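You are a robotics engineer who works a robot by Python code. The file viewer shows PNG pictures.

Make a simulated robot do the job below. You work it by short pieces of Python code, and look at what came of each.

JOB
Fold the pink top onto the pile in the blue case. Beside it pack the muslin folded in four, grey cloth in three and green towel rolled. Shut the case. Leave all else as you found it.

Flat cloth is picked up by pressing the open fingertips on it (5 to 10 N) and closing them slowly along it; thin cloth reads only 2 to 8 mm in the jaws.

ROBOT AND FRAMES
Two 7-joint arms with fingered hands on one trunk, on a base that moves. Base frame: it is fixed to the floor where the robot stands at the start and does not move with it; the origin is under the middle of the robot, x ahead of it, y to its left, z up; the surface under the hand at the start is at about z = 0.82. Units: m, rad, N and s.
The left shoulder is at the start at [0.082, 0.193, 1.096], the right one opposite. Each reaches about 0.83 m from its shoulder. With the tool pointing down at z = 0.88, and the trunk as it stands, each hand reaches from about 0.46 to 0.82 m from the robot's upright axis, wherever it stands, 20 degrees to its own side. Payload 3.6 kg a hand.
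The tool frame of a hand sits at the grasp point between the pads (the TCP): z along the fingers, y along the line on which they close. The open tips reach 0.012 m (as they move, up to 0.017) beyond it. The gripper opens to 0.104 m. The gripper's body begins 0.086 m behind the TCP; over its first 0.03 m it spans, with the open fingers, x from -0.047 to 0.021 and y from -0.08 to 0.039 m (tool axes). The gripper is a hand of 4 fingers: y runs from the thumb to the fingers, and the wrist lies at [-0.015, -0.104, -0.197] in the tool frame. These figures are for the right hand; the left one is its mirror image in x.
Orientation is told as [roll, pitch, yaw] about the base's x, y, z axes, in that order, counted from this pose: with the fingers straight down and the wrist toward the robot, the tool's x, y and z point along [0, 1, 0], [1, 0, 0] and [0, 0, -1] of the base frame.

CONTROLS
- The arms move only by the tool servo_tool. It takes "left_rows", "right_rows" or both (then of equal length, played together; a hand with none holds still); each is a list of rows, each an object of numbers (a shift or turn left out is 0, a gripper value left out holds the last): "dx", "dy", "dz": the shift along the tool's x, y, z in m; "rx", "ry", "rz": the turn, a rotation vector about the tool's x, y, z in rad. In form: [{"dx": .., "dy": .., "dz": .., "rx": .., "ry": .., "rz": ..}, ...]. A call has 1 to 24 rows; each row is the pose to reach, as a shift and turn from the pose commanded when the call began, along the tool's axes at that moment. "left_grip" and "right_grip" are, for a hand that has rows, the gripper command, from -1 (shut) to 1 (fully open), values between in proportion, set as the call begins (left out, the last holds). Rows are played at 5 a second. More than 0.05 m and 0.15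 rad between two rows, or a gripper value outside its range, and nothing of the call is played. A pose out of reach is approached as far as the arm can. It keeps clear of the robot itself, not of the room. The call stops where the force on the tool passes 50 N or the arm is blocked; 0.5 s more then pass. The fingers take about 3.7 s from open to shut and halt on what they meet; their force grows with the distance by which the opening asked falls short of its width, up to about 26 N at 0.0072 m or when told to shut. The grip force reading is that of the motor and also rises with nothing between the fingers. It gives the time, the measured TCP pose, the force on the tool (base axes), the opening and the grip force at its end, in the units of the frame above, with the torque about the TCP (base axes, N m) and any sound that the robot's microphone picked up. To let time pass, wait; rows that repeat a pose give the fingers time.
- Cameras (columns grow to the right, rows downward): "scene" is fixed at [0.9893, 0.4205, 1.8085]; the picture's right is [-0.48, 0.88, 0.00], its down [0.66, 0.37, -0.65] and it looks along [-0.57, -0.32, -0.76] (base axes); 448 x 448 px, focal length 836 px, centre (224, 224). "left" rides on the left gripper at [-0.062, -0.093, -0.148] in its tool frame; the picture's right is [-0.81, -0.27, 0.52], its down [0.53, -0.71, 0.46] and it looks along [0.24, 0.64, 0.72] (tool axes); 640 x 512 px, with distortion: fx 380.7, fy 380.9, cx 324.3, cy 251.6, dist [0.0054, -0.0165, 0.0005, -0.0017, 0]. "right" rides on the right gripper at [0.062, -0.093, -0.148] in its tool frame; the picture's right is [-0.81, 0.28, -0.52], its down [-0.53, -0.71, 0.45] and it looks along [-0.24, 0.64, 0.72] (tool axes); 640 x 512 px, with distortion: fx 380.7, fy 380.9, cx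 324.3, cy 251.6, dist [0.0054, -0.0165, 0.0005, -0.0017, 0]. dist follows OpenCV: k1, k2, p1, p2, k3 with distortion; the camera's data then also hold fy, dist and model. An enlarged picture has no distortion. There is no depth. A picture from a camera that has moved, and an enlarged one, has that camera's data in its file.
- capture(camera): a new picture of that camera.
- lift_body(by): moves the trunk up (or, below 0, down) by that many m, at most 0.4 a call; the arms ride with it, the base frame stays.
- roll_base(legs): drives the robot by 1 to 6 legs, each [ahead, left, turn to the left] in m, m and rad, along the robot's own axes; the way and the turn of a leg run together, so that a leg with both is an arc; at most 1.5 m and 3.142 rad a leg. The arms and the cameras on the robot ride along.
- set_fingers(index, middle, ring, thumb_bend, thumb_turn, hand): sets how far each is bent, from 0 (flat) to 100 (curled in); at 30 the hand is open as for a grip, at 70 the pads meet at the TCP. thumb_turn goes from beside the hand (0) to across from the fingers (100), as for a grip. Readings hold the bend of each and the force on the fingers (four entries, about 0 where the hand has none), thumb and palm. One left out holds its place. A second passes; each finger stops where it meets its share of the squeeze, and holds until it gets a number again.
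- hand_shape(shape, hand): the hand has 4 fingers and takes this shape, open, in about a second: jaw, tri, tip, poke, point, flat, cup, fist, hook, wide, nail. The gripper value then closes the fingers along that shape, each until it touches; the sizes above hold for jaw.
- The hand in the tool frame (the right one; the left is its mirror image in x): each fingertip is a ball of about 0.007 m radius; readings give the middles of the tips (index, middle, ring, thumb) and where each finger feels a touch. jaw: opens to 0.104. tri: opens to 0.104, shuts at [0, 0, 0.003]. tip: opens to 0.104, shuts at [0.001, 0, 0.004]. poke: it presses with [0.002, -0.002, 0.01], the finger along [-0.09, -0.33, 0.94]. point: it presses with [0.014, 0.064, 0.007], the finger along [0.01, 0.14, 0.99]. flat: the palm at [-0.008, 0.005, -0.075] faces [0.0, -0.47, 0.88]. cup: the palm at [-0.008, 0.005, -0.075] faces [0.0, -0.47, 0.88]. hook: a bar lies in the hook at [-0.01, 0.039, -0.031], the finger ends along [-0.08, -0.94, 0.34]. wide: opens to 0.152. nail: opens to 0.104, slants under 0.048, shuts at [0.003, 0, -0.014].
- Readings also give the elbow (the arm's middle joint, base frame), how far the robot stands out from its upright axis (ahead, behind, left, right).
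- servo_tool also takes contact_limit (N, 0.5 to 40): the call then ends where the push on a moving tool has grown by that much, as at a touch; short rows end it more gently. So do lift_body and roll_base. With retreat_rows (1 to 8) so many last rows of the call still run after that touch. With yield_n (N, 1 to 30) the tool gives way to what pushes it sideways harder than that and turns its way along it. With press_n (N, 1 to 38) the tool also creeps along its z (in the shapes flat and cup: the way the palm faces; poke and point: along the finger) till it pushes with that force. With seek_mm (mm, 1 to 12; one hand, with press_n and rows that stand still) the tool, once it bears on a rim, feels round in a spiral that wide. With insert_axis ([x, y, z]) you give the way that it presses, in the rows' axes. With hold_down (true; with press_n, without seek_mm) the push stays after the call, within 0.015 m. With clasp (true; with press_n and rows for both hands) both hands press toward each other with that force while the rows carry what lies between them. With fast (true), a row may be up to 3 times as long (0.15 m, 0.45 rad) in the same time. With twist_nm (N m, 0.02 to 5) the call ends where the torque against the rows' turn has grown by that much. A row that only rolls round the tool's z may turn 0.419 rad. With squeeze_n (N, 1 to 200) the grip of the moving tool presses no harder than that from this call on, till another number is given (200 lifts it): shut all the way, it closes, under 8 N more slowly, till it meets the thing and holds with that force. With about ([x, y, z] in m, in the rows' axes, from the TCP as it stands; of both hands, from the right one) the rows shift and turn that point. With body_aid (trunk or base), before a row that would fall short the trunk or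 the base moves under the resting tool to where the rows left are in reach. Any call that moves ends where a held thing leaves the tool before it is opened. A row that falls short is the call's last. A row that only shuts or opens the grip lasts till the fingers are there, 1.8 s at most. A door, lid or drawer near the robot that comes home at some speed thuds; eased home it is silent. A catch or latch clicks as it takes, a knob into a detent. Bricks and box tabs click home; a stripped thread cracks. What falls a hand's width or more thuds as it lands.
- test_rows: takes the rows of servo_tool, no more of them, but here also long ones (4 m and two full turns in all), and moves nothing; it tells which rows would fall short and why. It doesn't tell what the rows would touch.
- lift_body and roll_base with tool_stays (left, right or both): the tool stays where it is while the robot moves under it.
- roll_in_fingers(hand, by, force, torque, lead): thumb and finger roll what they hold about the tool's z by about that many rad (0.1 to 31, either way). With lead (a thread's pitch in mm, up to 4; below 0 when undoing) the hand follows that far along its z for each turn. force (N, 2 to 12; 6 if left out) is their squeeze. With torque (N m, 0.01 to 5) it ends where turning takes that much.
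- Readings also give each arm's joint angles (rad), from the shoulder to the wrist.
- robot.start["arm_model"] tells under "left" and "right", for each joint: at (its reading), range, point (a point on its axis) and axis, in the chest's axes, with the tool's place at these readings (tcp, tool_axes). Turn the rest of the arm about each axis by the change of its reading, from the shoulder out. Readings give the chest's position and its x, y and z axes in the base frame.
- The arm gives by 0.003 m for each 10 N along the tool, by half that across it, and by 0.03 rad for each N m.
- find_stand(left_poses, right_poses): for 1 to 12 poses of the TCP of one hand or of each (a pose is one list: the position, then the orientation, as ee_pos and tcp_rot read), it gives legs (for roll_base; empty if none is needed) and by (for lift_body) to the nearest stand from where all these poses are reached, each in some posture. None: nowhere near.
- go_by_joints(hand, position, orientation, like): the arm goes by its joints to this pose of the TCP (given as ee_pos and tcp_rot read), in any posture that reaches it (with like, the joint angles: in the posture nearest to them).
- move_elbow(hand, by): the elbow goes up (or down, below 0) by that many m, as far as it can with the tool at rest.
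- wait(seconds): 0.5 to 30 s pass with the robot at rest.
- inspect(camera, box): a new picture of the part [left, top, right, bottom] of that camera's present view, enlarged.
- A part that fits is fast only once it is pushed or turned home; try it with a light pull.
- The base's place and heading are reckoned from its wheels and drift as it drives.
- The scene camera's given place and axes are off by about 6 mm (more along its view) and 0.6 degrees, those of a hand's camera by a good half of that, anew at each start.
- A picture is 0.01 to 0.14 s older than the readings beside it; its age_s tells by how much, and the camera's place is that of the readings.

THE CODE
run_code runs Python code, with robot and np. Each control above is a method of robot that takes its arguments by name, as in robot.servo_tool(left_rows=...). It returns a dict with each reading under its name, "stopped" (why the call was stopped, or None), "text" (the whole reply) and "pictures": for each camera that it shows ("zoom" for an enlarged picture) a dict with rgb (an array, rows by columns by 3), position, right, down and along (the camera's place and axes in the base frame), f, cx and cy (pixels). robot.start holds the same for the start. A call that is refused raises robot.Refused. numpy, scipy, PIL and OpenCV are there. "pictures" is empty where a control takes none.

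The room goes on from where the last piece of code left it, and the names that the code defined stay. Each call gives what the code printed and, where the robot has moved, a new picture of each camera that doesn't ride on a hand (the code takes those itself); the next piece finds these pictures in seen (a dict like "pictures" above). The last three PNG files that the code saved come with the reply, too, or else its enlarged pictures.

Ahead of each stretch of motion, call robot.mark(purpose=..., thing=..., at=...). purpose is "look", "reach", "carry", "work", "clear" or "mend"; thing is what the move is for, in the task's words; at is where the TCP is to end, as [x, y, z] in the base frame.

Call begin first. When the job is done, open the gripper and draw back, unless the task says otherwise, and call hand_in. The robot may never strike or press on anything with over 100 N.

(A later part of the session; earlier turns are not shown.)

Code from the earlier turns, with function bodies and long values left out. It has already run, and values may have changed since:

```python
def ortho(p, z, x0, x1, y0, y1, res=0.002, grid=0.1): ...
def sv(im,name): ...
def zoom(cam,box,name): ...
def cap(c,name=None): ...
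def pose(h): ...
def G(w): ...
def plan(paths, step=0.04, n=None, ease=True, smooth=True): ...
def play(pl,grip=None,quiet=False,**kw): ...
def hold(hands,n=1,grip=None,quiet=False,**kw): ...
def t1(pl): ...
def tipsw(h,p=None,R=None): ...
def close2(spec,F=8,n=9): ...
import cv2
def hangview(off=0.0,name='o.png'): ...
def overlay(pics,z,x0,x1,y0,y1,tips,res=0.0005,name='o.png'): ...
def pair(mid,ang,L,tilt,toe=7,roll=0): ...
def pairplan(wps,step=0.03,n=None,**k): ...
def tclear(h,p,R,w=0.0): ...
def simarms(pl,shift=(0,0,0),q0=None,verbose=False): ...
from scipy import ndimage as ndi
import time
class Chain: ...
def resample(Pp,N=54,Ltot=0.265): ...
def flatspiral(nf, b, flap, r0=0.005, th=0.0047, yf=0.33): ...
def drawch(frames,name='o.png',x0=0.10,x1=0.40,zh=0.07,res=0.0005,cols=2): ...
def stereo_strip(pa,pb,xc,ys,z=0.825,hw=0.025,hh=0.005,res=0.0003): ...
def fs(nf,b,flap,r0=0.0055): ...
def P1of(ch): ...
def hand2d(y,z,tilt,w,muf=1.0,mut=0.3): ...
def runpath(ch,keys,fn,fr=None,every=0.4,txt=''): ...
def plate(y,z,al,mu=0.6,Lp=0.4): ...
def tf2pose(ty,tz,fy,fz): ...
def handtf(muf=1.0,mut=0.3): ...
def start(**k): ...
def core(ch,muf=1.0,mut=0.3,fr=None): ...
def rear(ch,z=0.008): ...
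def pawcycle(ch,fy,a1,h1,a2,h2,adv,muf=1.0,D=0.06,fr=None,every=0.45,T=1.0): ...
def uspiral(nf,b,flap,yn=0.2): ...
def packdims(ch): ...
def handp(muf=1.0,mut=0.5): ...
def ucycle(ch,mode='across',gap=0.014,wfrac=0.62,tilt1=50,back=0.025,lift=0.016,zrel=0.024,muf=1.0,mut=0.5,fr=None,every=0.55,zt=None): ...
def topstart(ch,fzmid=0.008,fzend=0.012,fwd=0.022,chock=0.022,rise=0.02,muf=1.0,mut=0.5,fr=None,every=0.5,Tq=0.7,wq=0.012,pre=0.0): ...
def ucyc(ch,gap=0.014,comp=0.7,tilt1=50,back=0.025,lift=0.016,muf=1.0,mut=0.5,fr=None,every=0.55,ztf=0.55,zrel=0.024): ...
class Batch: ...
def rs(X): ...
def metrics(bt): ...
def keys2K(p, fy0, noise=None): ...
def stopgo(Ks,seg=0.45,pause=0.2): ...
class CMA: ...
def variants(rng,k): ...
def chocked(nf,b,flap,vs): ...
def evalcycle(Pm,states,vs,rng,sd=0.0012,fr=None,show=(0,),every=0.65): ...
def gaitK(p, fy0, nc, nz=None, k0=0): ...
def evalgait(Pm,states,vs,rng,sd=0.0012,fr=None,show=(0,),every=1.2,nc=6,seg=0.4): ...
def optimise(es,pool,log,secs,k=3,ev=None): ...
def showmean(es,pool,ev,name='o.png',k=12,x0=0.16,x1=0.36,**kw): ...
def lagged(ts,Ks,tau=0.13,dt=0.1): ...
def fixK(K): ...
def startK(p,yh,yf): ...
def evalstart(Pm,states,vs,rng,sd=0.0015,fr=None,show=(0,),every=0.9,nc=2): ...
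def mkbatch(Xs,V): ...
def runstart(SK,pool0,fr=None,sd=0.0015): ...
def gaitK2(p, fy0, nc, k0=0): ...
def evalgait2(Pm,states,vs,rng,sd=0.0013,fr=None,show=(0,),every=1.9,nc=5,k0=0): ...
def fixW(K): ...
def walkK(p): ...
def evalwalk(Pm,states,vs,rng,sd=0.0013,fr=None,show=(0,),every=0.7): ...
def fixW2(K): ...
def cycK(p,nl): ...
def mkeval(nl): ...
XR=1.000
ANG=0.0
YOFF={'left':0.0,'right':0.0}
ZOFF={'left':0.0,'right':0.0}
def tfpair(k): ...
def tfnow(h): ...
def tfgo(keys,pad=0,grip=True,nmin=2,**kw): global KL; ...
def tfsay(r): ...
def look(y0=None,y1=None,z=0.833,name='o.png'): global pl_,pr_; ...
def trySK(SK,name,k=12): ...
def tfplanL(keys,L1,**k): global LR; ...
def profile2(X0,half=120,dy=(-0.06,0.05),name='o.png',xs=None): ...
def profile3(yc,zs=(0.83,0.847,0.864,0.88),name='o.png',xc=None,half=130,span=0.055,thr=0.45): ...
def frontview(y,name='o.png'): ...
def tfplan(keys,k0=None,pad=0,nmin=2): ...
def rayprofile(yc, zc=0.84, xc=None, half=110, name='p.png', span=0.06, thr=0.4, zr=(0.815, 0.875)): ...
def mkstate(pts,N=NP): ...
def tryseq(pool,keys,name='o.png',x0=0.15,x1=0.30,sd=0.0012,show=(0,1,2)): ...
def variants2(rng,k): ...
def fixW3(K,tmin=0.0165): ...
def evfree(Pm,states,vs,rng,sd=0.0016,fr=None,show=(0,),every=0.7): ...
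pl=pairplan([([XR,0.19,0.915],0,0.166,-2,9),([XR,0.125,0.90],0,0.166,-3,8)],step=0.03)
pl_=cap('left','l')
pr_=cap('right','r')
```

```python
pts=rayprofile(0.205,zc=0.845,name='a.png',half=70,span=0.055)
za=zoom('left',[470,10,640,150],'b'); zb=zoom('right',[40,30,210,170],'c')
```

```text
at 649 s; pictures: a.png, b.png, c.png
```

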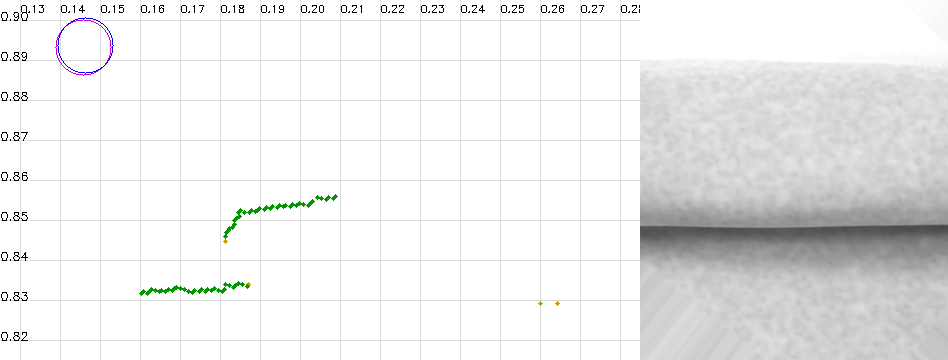

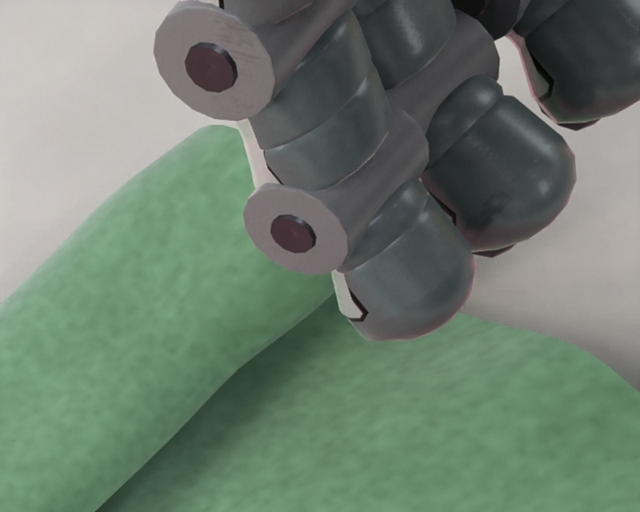

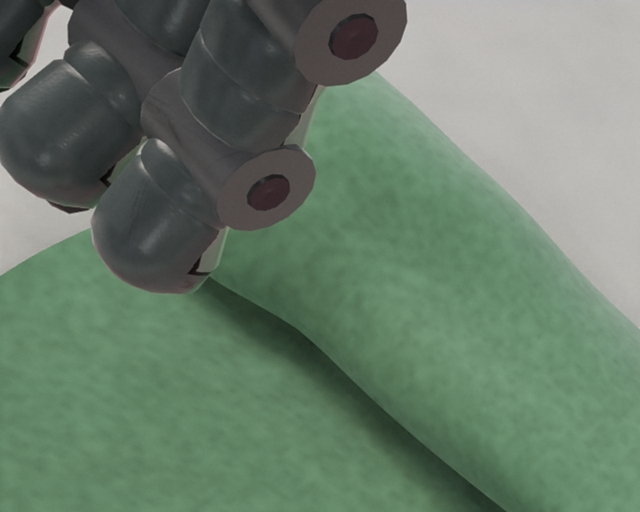

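```python
XR=0.9975
A=pair([XR,0.1255,0.838],0,0.166,-0.3,8)
pl=plan({'left':[A[0]],'right':[A[1]]},step=0.022); print(t1(pl))
robot.mark(purpose='mend',thing='green towel',at=[0.915,0.1255,0.835])
r=play(pl,quiet=True); tfsay(r)
pl_=cap('left','l'); pr_=cap('right','r')
overlay([pl_,pr_],0.826,0.85,1.15,0.05,0.22,[tipsw('left'),tipsw('right')],res=0.0005)
```

```text
['every row is in reach']
t=650.7 stop=None
  left [0.1029 0.0132 0.1455 0.0117] tilt -0 F [0.1, 0.3, 0.4] w 0.0264 gf 0.0
  right [0.1034 0.0142 0.1466 0.0118] tilt -0 F [0.1, 0.2, 0.6] w 0.0273 gf 0.0
at 651 s; pictures: scene, l.png, r.png, o.png
```

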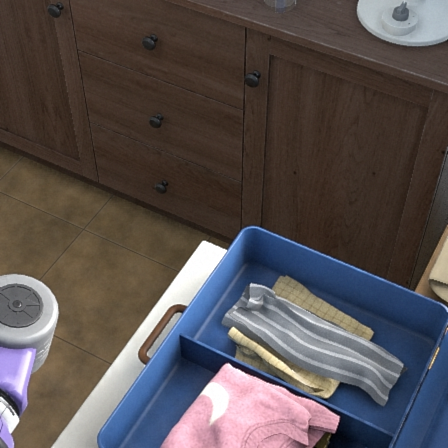

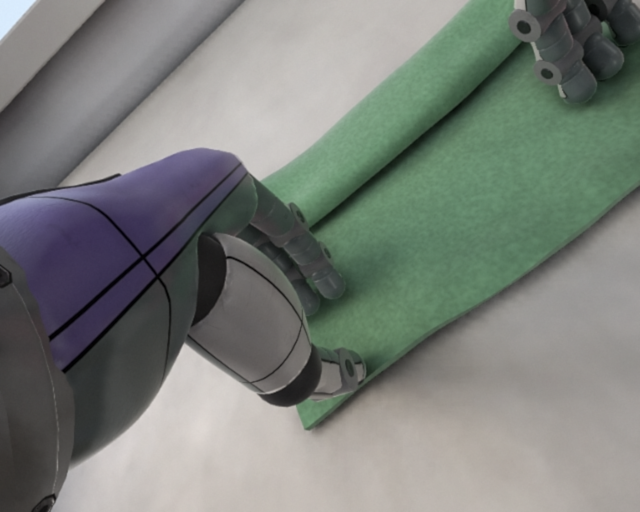

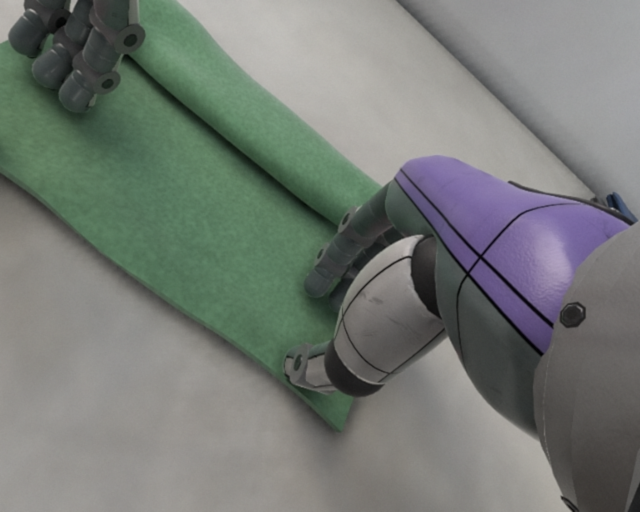

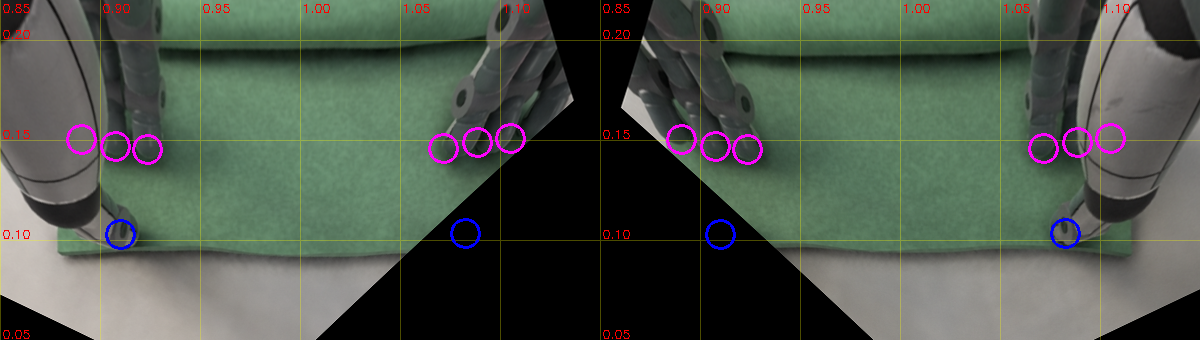

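```python
r=hold(['left','right'],n=5,press_n=8)
r=close2({'left':0.0,'right':0.0},F=8,n=7)
a0,RL0=pose('left'); b0,RR0=pose('right'); m0=(a0+b0)/2; L0=np.linalg.norm(b0-a0); print(m0,L0)
pl=pairplan([(m0+[0,0.004,0.05],0,L0+0.001,2,8)],step=0.022); print(t1(pl))
r=play(pl)
pl_=cap('left','l'); pr_=cap('right','r')
```

```text
t=652.2 stop=None
 left pos=[0.9152 0.1255 0.8343] rot=[-0.3  0.  82. ] F=[-0.3, -0.7, 7.4] w=0.0275 gf=0.0 ff=[0.0, 0.0, 0.1, 0.1, 0.0, 0.1]
 right pos=[1.0806 0.1258 0.834 ] rot=[ 0.2  0.1 97.8] F=[1.2, -0.2, 7.6] w=0.0295 gf=0.0 ff=[0.1, 0.0, 0.0, 0.0, 0.0, 0.0]
t=655.4 stop=None
 left pos=[0.9158 0.1253 0.834 ] rot=[-0.4  0.  82. ] F=[0.8, 0.5, 7.8] w=0.0000 gf=26.1 ff=[0.0, 0.0, 0.1, 0.1, 0.1, 0.0]
 right pos=[1.0803 0.1257 0.8345] rot=[ 0.2  0.2 97.9] F=[0.9, 0.0, 8.3] w=0.0000 gf=26.5 ff=[0.0, 0.0, 0.1, 0.0, 0.1, 0.0]
[0.998  0.1255 0.8342] 0.1645012461958876
['every row is in reach']
t=656.7 stop=None
 left pos=[0.915  0.1292 0.8804] rot=[ 0.5 -1.4 82. ] F=[-0.3, 0.0, 0.0] w=0.0000 gf=26.0 ff=[0.0, 0.0, 0.1, 0.1, 0.0, 0.0]
 right pos=[1.0807 0.1291 0.8803] rot=[-0.6 -1.7 97.8] F=[0.3, 0.5, 0.4] w=0.0000 gf=25.9 ff=[0.0, 0.0, 0.0, 0.0, 0.0, 0.1]
at 657 s; pictures: scene, l.png, r.png
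```

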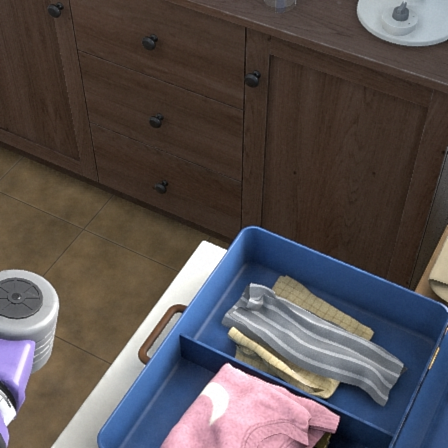

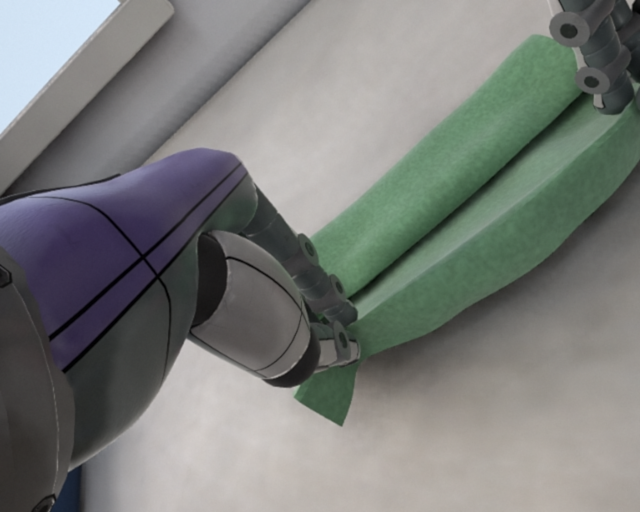

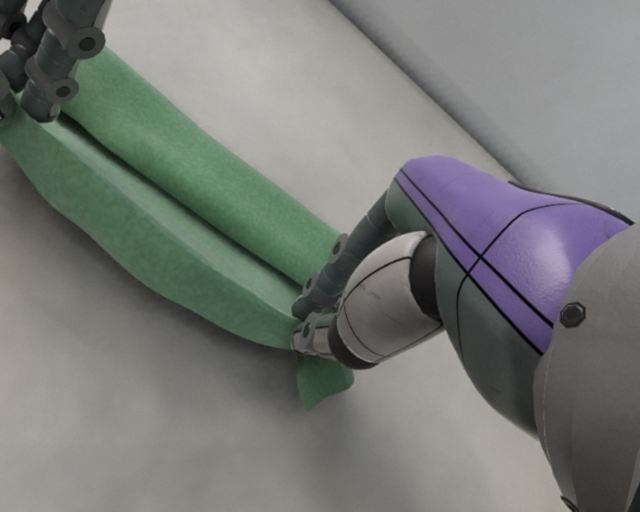

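```python
LL=0.168
pl=pairplan([([XR,0.135,0.98],0,LL,5,8),([XR,0.122,1.085],0,LL,6,8)],step=0.03); print(t1(pl))
r=play(pl)
pl_=cap('left','l'); pr_=cap('right','r'); hangview()
```

```text
['every row is in reach']
t=659.0 stop=None
 left pos=[0.9133 0.1216 1.0846] rot=[ 1.  -5.8 82. ] F=[1.0, 0.0, -0.3] w=0.0000 gf=25.8 ff=[0.0, 0.0, 0.0, 0.0, 0.0, 0.1]
 right pos=[1.0821 0.1219 1.0847] rot=[-0.6 -5.6 98. ] F=[-0.4, 0.7, 0.5] w=0.0000 gf=25.2 ff=[0.0, 0.0, 0.1, 0.0, 0.1, 0.0]
at 659 s; pictures: scene, l.png, r.png, o.png
```

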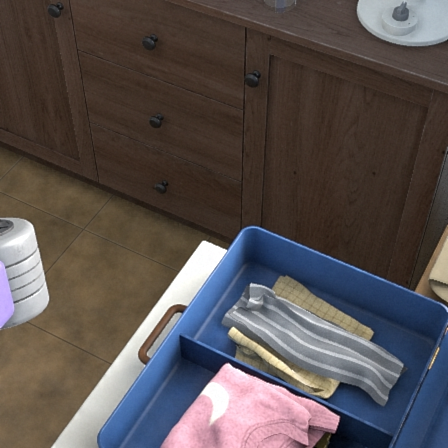

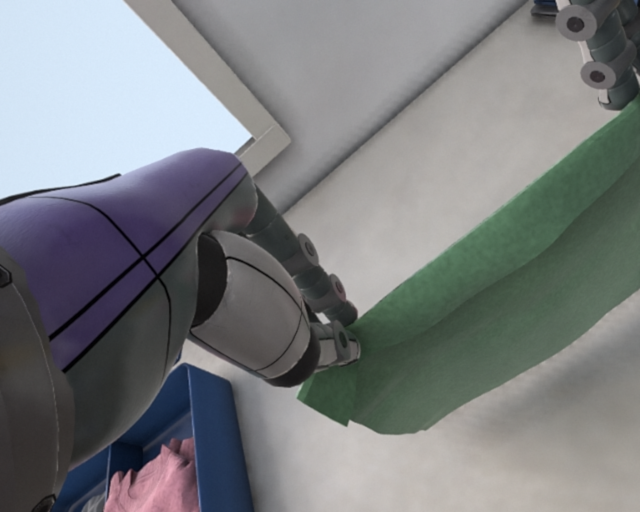

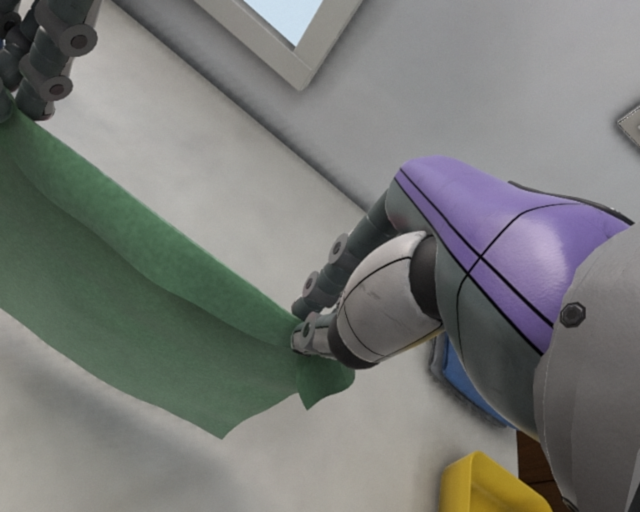

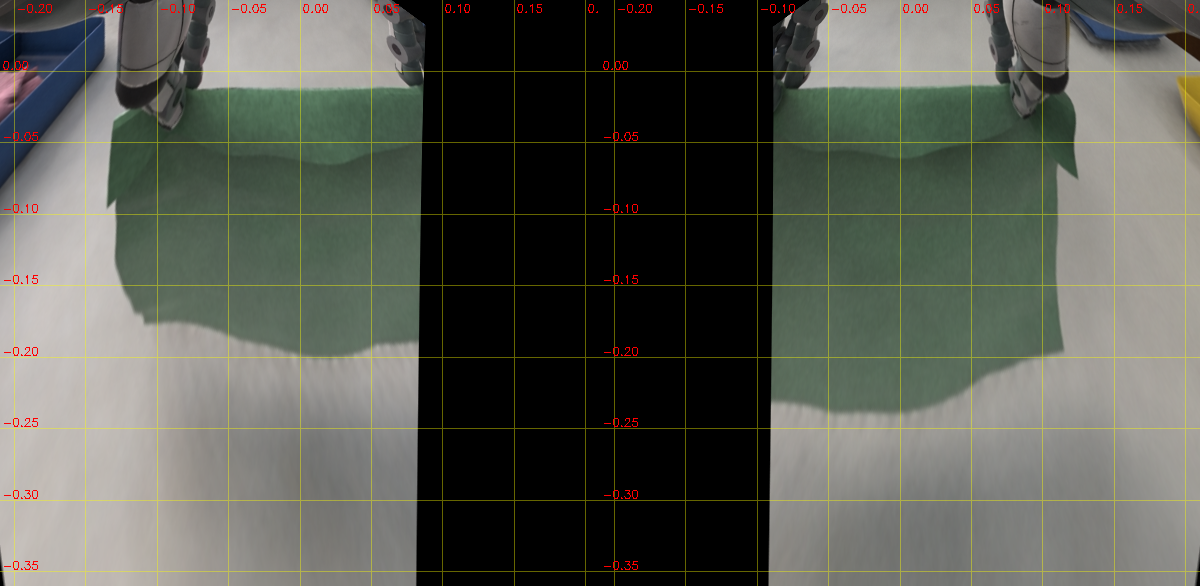

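```python
time.sleep(1.0)
pl_=cap('left','l'); pr_=cap('right','r'); hangview()
YE=0.372
pl=pairplan([([XR,0.128,1.068],0,LL,6,8),([XR,0.185,1.038],0,LL,6,8),([XR,0.268,0.968],0,LL,6,8),([XR,0.340,0.905],0,LL,8,8),([XR,YE,0.885],0,LL,12,8)],step=0.028)
print(t1(pl)); simarms(pl)
LR=0.166; TOE=8
print(t1({h:pl[h][::2]+[tfpair(k)[0][h] for k in [(0.33,0.013,0.345,0.03),(0.325,0.017,0.385,0.008),(0.32,0.042,0.347,0.025),(0.33,0.022,0.38,0.008)]] for h in pl}))
```

```text
['every row is in reach']
   left err 0.000 clear[case,tub,table] [0.089 0.496 0.158] elbow end [0.7  0.01 1.05]
   right err 0.000 clear[case,tub,table] [0.437 0.131 0.147] elbow end [ 1.27 -0.01  1.04]
['left hand would fall short: row 10, 11 (row 10: the arm is stretched; short by 0.018 m and 0.262 rad; the last pose is in reach with the trunk moved by -0.05 m; with body_aid the robot looks for a place from which the rows are in reach)', 'right hand would fall short: row 10, 11 (row 10: the arm is stretched; short by 0.018 m and 0.262 rad; the last pose is in reach with the trunk moved by -0.05 m; with body_aid the robot looks for a place from which the rows are in reach)']
at 663 s; pictures: scene, l.png, r.png, o.png
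```

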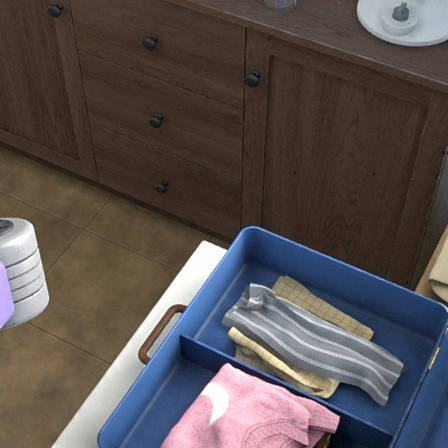

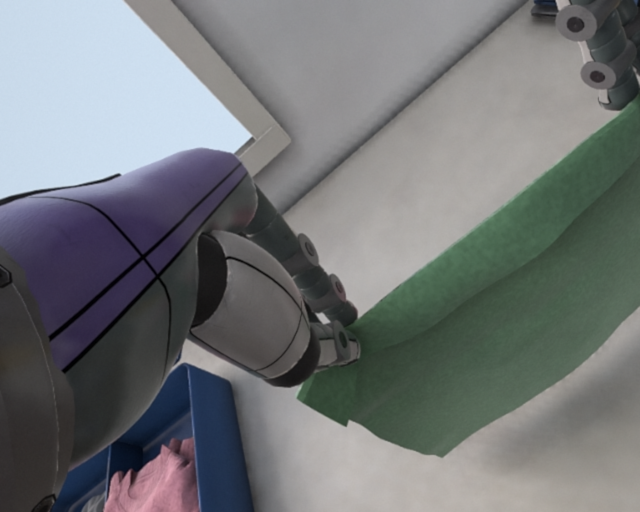

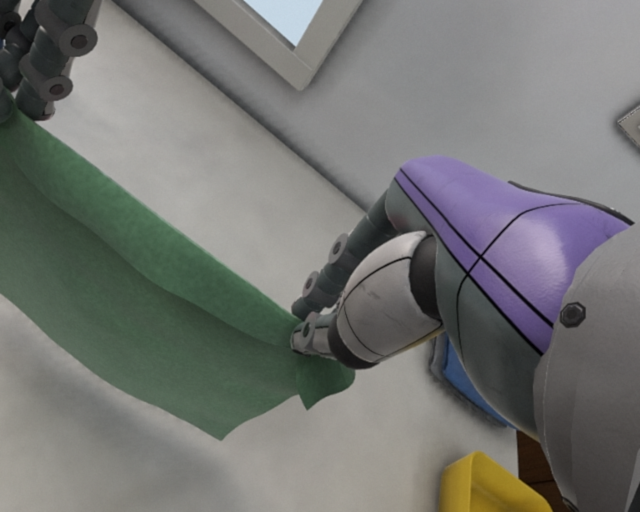

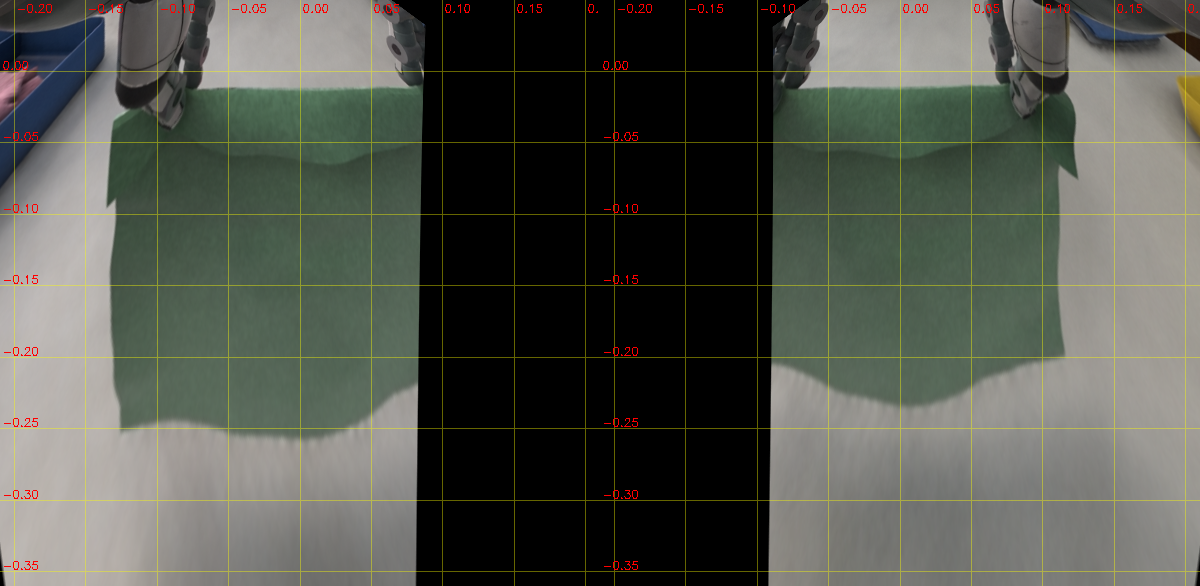

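```python
YE=0.342
pl=pairplan([([XR,0.116,1.072],0,LL,6,8),([XR,0.168,1.042],0,LL,6,8),([XR,0.246,0.972],0,LL,6,8),([XR,0.312,0.905],0,LL,8,8),([XR,YE,0.885],0,LL,12,8)],step=0.028)
print(t1(pl))
robot.mark(purpose='work',thing='green towel',at=[0.913,0.31,0.847])
r=play(pl)
pl_=cap('left','l'); pr_=cap('right','r'); KL=np.array([0.33,0.06,0.35,0.06])
pts=rayprofile(0.315,zc=0.855,half=130,span=0.06)
```

```text
['every row is in reach']
t=666.1 stop=None
 left pos=[0.9145 0.343  0.8865] rot=[  1.5 -12.2  81.7] F=[0.1, 0.2, 0.0] w=0.0000 gf=26.2 ff=[0.0, 0.1, 0.1, 0.1, 0.0, 0.1]
 right pos=[1.0816 0.343  0.8864] rot=[ -1.7 -12.2  98.4] F=[-0.2, 0.4, 0.9] w=0.0000 gf=25.9 ff=[0.1, 0.0, 0.1, 0.0, 0.1, 0.1]
at 666 s; pictures: scene, l.png, r.png, p.png
```

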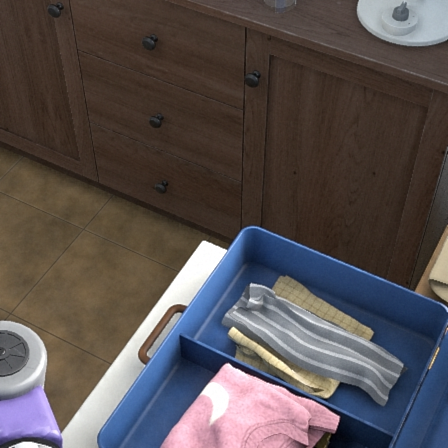

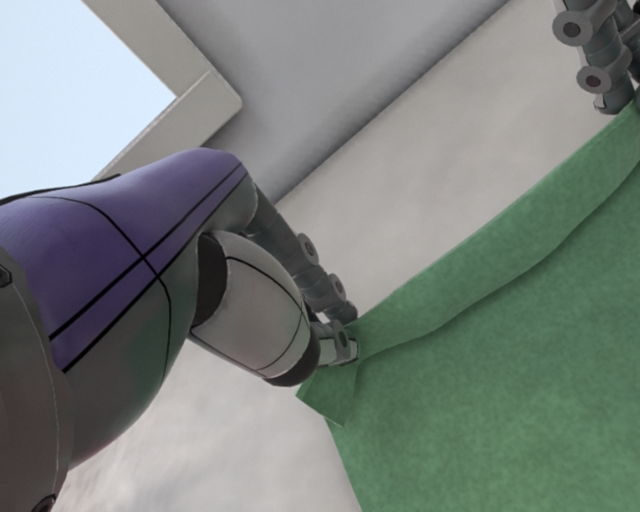

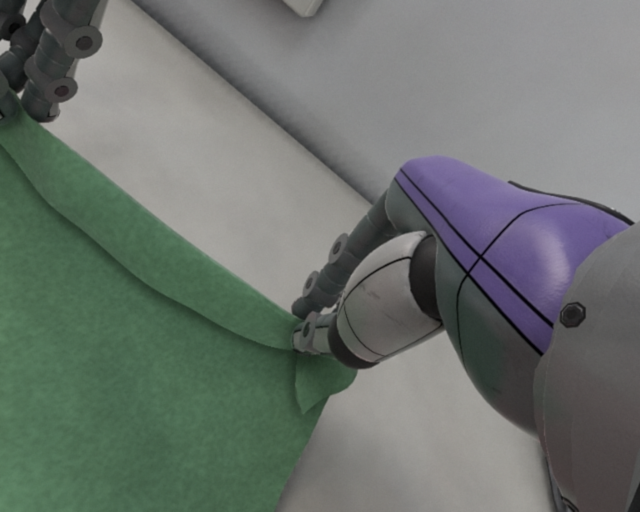

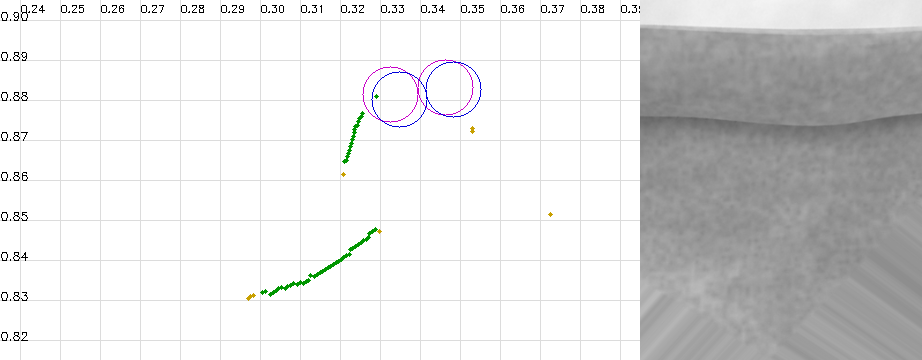

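```python
pl=pairplan([([XR,0.323,0.878],0,LL,25,8),([XR,0.305,0.864],0,LL,38,8),([XR,0.306,0.8465],0,LL,47,8)],step=0.018)
print(t1(pl),len(pl['left']),tclear('left',*pl['left'][-1]))
r=play(pl,quiet=True); tfsay(r); LR=LL; TOE=8
pl_=cap('left','l'); pr_=cap('right','r'); frontview(0.295)
pts=rayprofile(0.298,zc=0.838,half=130,span=0.04)
```

```text
['every row is in reach'] 13 (0.034, 0.012)
t=669.7 stop=None
  left [0.3008 0.016  0.3116 0.0252] tilt 46 F [0.5, 0.1, 2.0] w 0.0000 gf 25.9
  right [0.3039 0.0166 0.3141 0.0255] tilt 46 F [-0.4, 0.3, 2.4] w 0.0000 gf 26.2
at 670 s; pictures: scene, r.png, o.png, p.png
```

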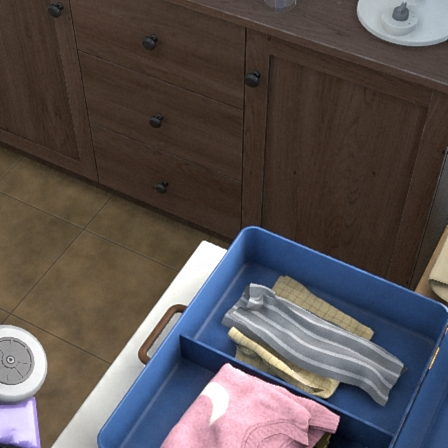

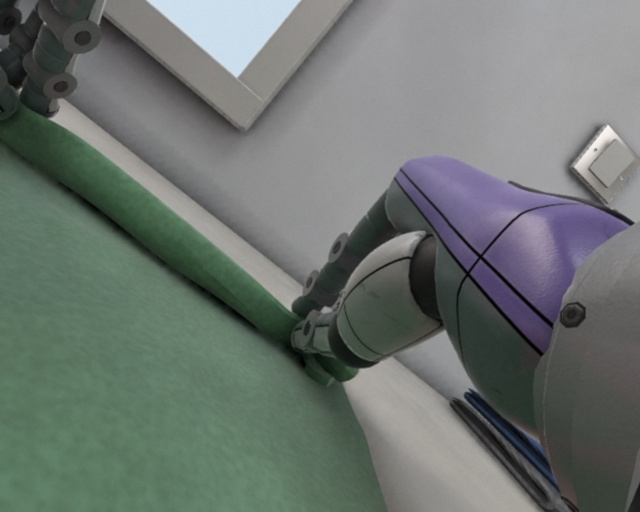

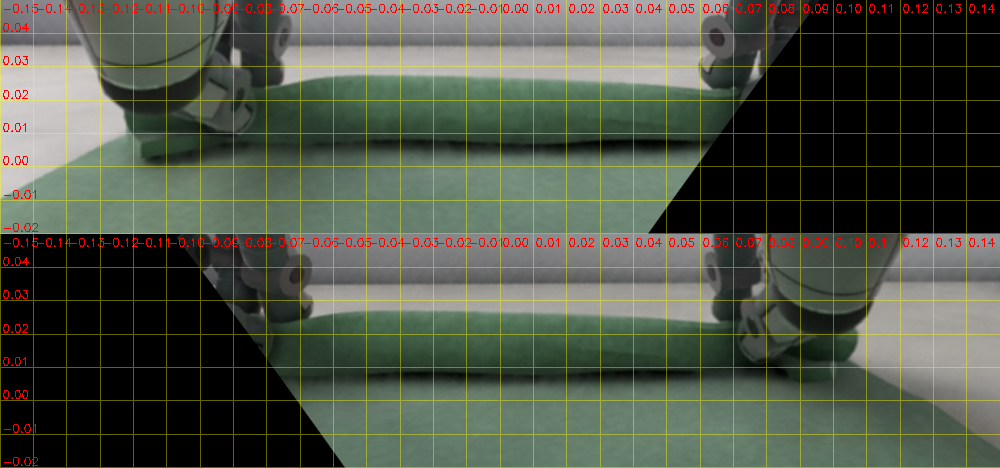

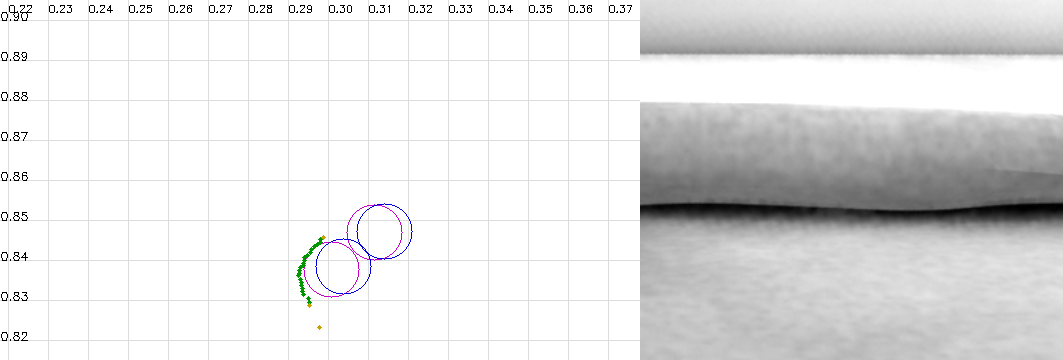

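```python
za=zoom('left',[230,280,400,430],'a'); zb=zoom('right',[250,280,420,430],'b')
REF=[cap('left'),cap('right')]
```

```text
at 670 s; pictures: a.png, b.png
```

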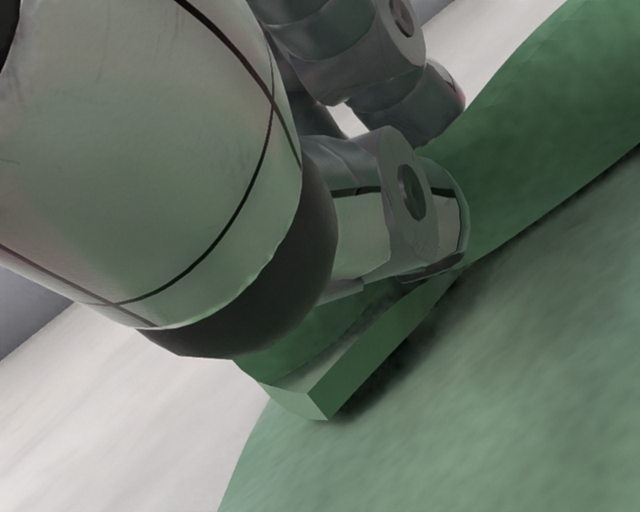

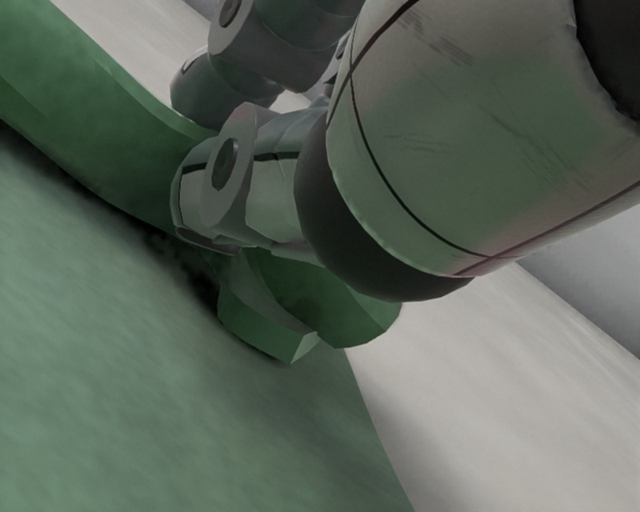

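```python
pl=pairplan([([XR,0.304,0.861],0,LL,47,8),([XR,0.286,0.862],0,LL,50,8),([XR,0.274,0.849],0,LL,50,8)],step=0.009)
print(t1(pl),len(pl['left']),tclear('left',*pl['left'][-1])); simarms(pl)
robot.mark(purpose='work',thing='green towel',at=[0.913,0.274,0.849])
r=play(pl,quiet=True); tfsay(r)
pl_=cap('left','l'); pr_=cap('right','r'); frontview(0.265)
za=zoom('left',[230,280,400,430],'a'); zb=zoom('right',[250,280,420,430],'b')
```

```text
['every row is in reach'] 7 (0.026, 0.014)
   left err 0.000 clear[case,tub,table] [0.04  0.468 0.03 ] elbow end [ 0.63 -0.07  0.94]
   right err 0.000 clear[case,tub,table] [0.413 0.082 0.03 ] elbow end [ 1.35 -0.11  0.92]
t=671.6 stop=None
  left [0.2699 0.0168 0.2802 0.0265] tilt 49 F [0.6, 0.2, 0.0] w 0.0000 gf 25.8
  right [0.2715 0.0188 0.2811 0.0282] tilt 49 F [-0.7, 1.0, 0.8] w 0.0000 gf 26.0
at 672 s; pictures: scene, o.png, a.png, b.png
```

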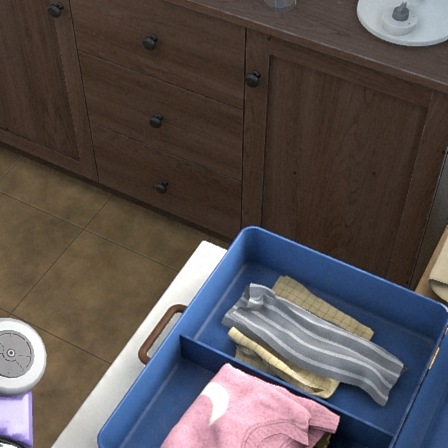

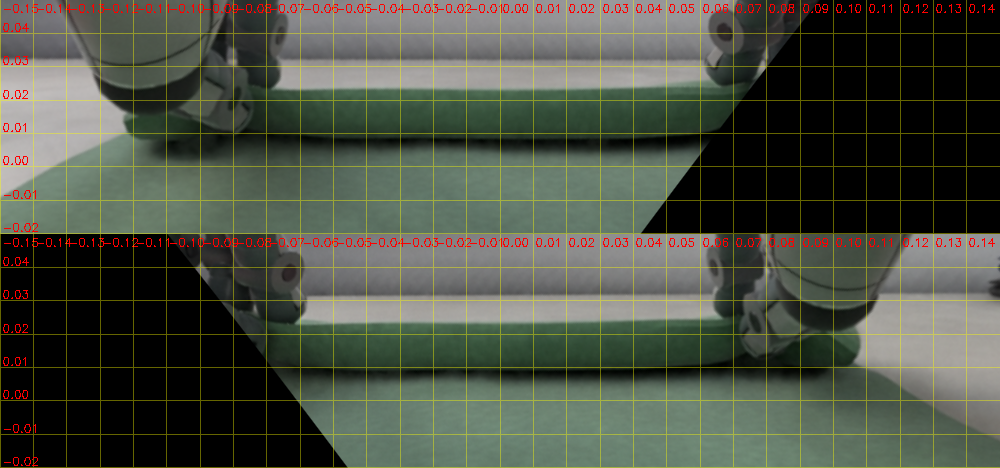

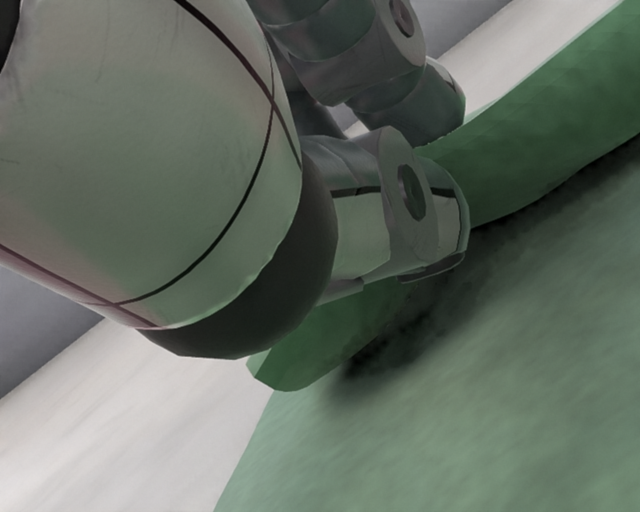

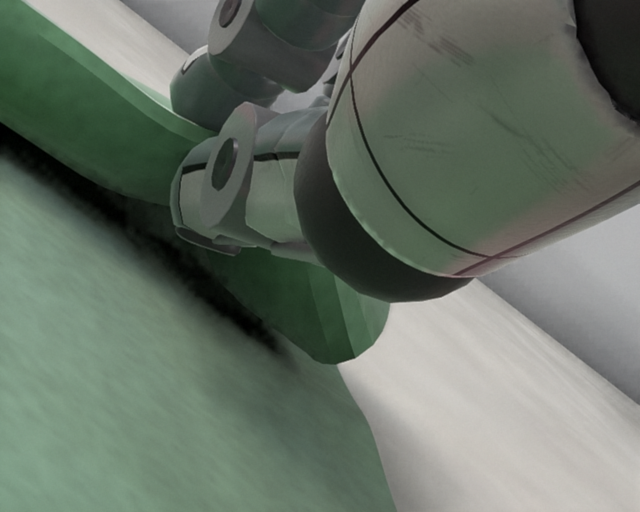

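```python
def sheetshift(ref,now,y0,y1,z=0.8255):
    out=[]
    for a,b,xc in zip(ref,now,(0.955,1.04)):
        res=0.0004; A=ortho(a,z,xc-0.025,xc+0.025,y0,y1,res,0)[...,1].astype(np.float32); B=ortho(b,z,xc-0.033,xc+0.033,y0-0.045,y1+0.03,res,0)[...,1].astype(np.float32)
        hp=lambda im:(ndi.gaussian_filter(im,1.5)-ndi.gaussian_filter(im,8))*(ndi.minimum_filter(im,25)>1)
        m=cv2.matchTemplate(hp(B),hp(A),cv2.TM_CCOEFF_NORMED); j,i=np.unravel_index(m.argmax(),m.shape); out.append((round(float(m.max()),2),round(i*res-0.008,4),round(0.03-j*res,4)))
    return out
print(sheetshift(REF,[pl_,pr_],0.205,0.235))
sv(np.hstack([ortho(p,0.8255,0.86,1.14,0.10,0.30,0.0005,0.02) for p in (pl_,pr_)]),'o.png')
pts=rayprofile(0.268,zc=0.836,half=130,span=0.04)
```

```text
[(0.79, np.float64(0.0), np.float64(-0.0028)), (0.84, np.float64(-0.0004), np.float64(-0.0032))]
at 672 s; pictures: o.png, p.png
```

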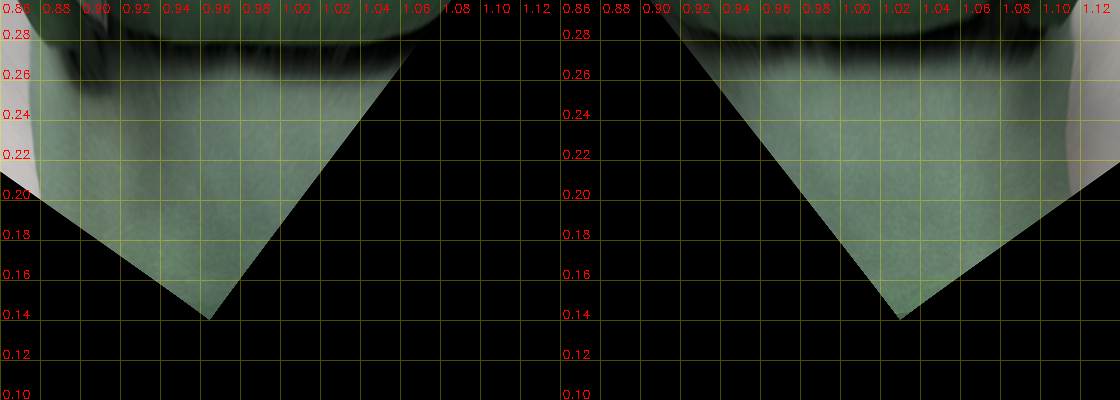

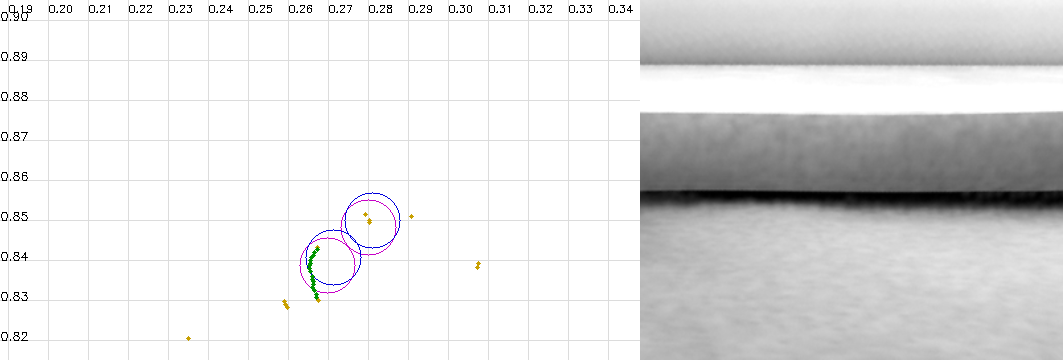

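```python
REF=[pl_,pr_]
pl=pairplan([([XR,0.281,0.8465],0,LL,50,8),([XR,0.294,0.8465],0,LL,50,8)],step=0.006)
print(t1(pl),len(pl['left']))
r=play(pl,quiet=True); tfsay(r)
pl_=cap('left','l'); pr_=cap('right','r'); frontview(0.285)
print(sheetshift(REF,[pl_,pr_],0.195,0.225))
pts=rayprofile(0.288,zc=0.836,half=130,span=0.04)
```

```text
['every row is in reach'] 5
t=673.1 stop=None
  left [0.2905 0.0144 0.3007 0.0242] tilt 49 F [0.1, 0.1, 0.5] w 0.0000 gf 26.1
  right [0.2906 0.0163 0.3002 0.0257] tilt 49 F [-0.1, 0.7, 1.3] w 0.0000 gf 26.2
[(0.66, np.float64(-0.0016), np.float64(0.016)), (0.76, np.float64(-0.0012), np.float64(0.014))]
at 673 s; pictures: scene, r.png, o.png, p.png
```

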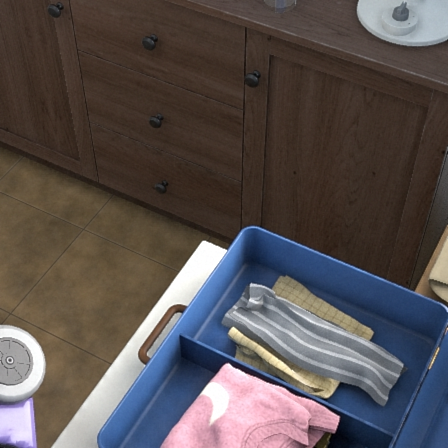

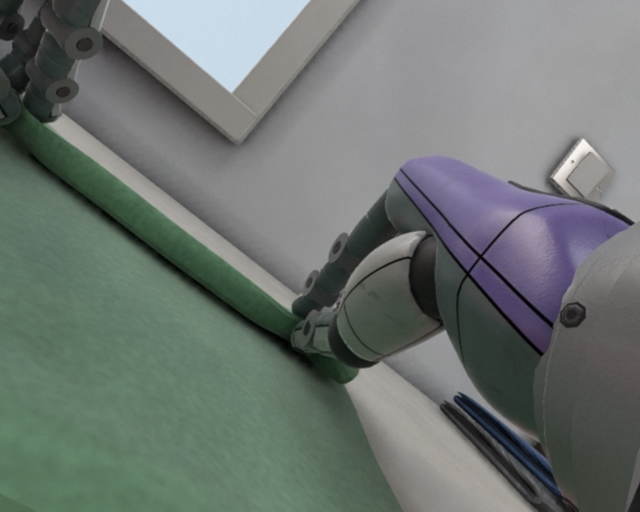

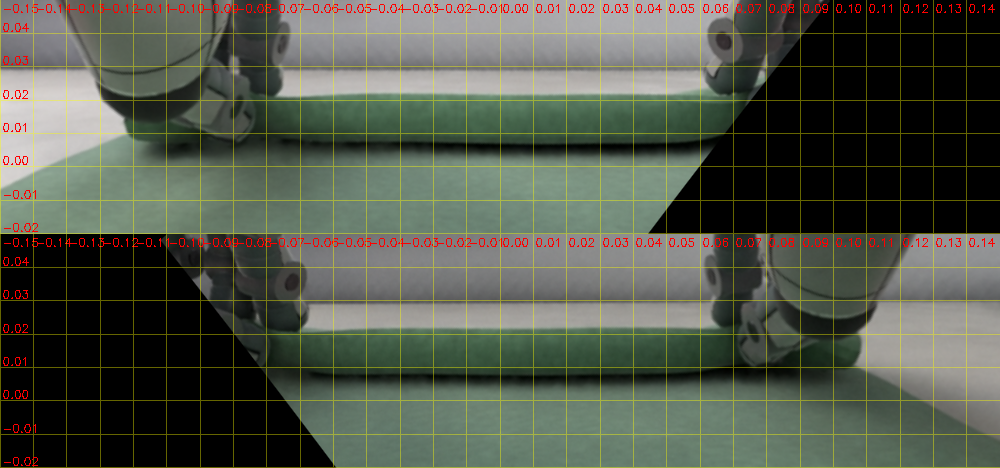

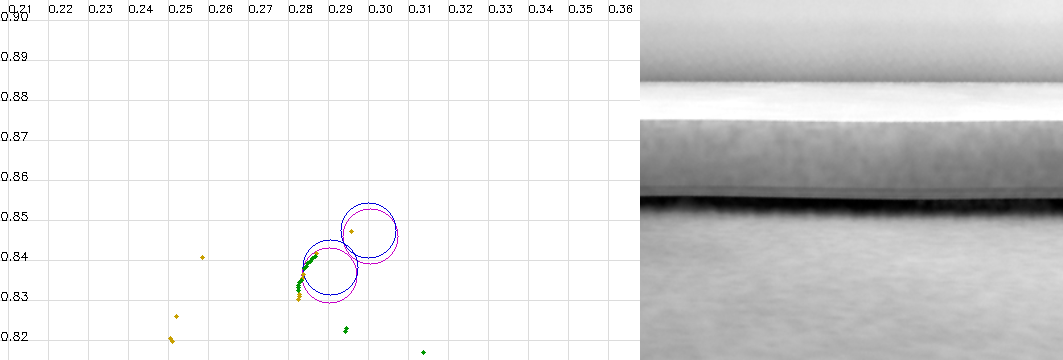

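```python
import inspect as _ins
print(tfnow('left'),tfnow('right'),YOFF,ZOFF,ANG)
KL=np.array([0.2905,0.0153,0.3015,0.027])
look(z=0.84)
sv(np.hstack([pl_['rgb'],pr_['rgb']]),'raw.png')
pts=rayprofile(0.30,0.84)
print(np.round(pts,3)[::3])
```

```text
[0.2905 0.0144 0.3007 0.0242] [0.2906 0.0163 0.3002 0.0257] {'left': 0.0, 'right': 0.0} {'left': 0.0, 'right': 0.0} 0.0
[[1.003 0.331 0.861 0.436]
 [0.995 0.289 0.852 0.409]
 [0.999 0.307 0.846 0.465]
 [0.995 0.286 0.84  0.62 ]
 [0.995 0.285 0.838 0.599]
 [0.995 0.284 0.837 0.578]
 [0.995 0.283 0.833 0.57 ]
 [0.995 0.283 0.831 0.59 ]
 [1.009 0.353 0.788 0.415]]
at 673 s; pictures: o.png, raw.png, p.png
```

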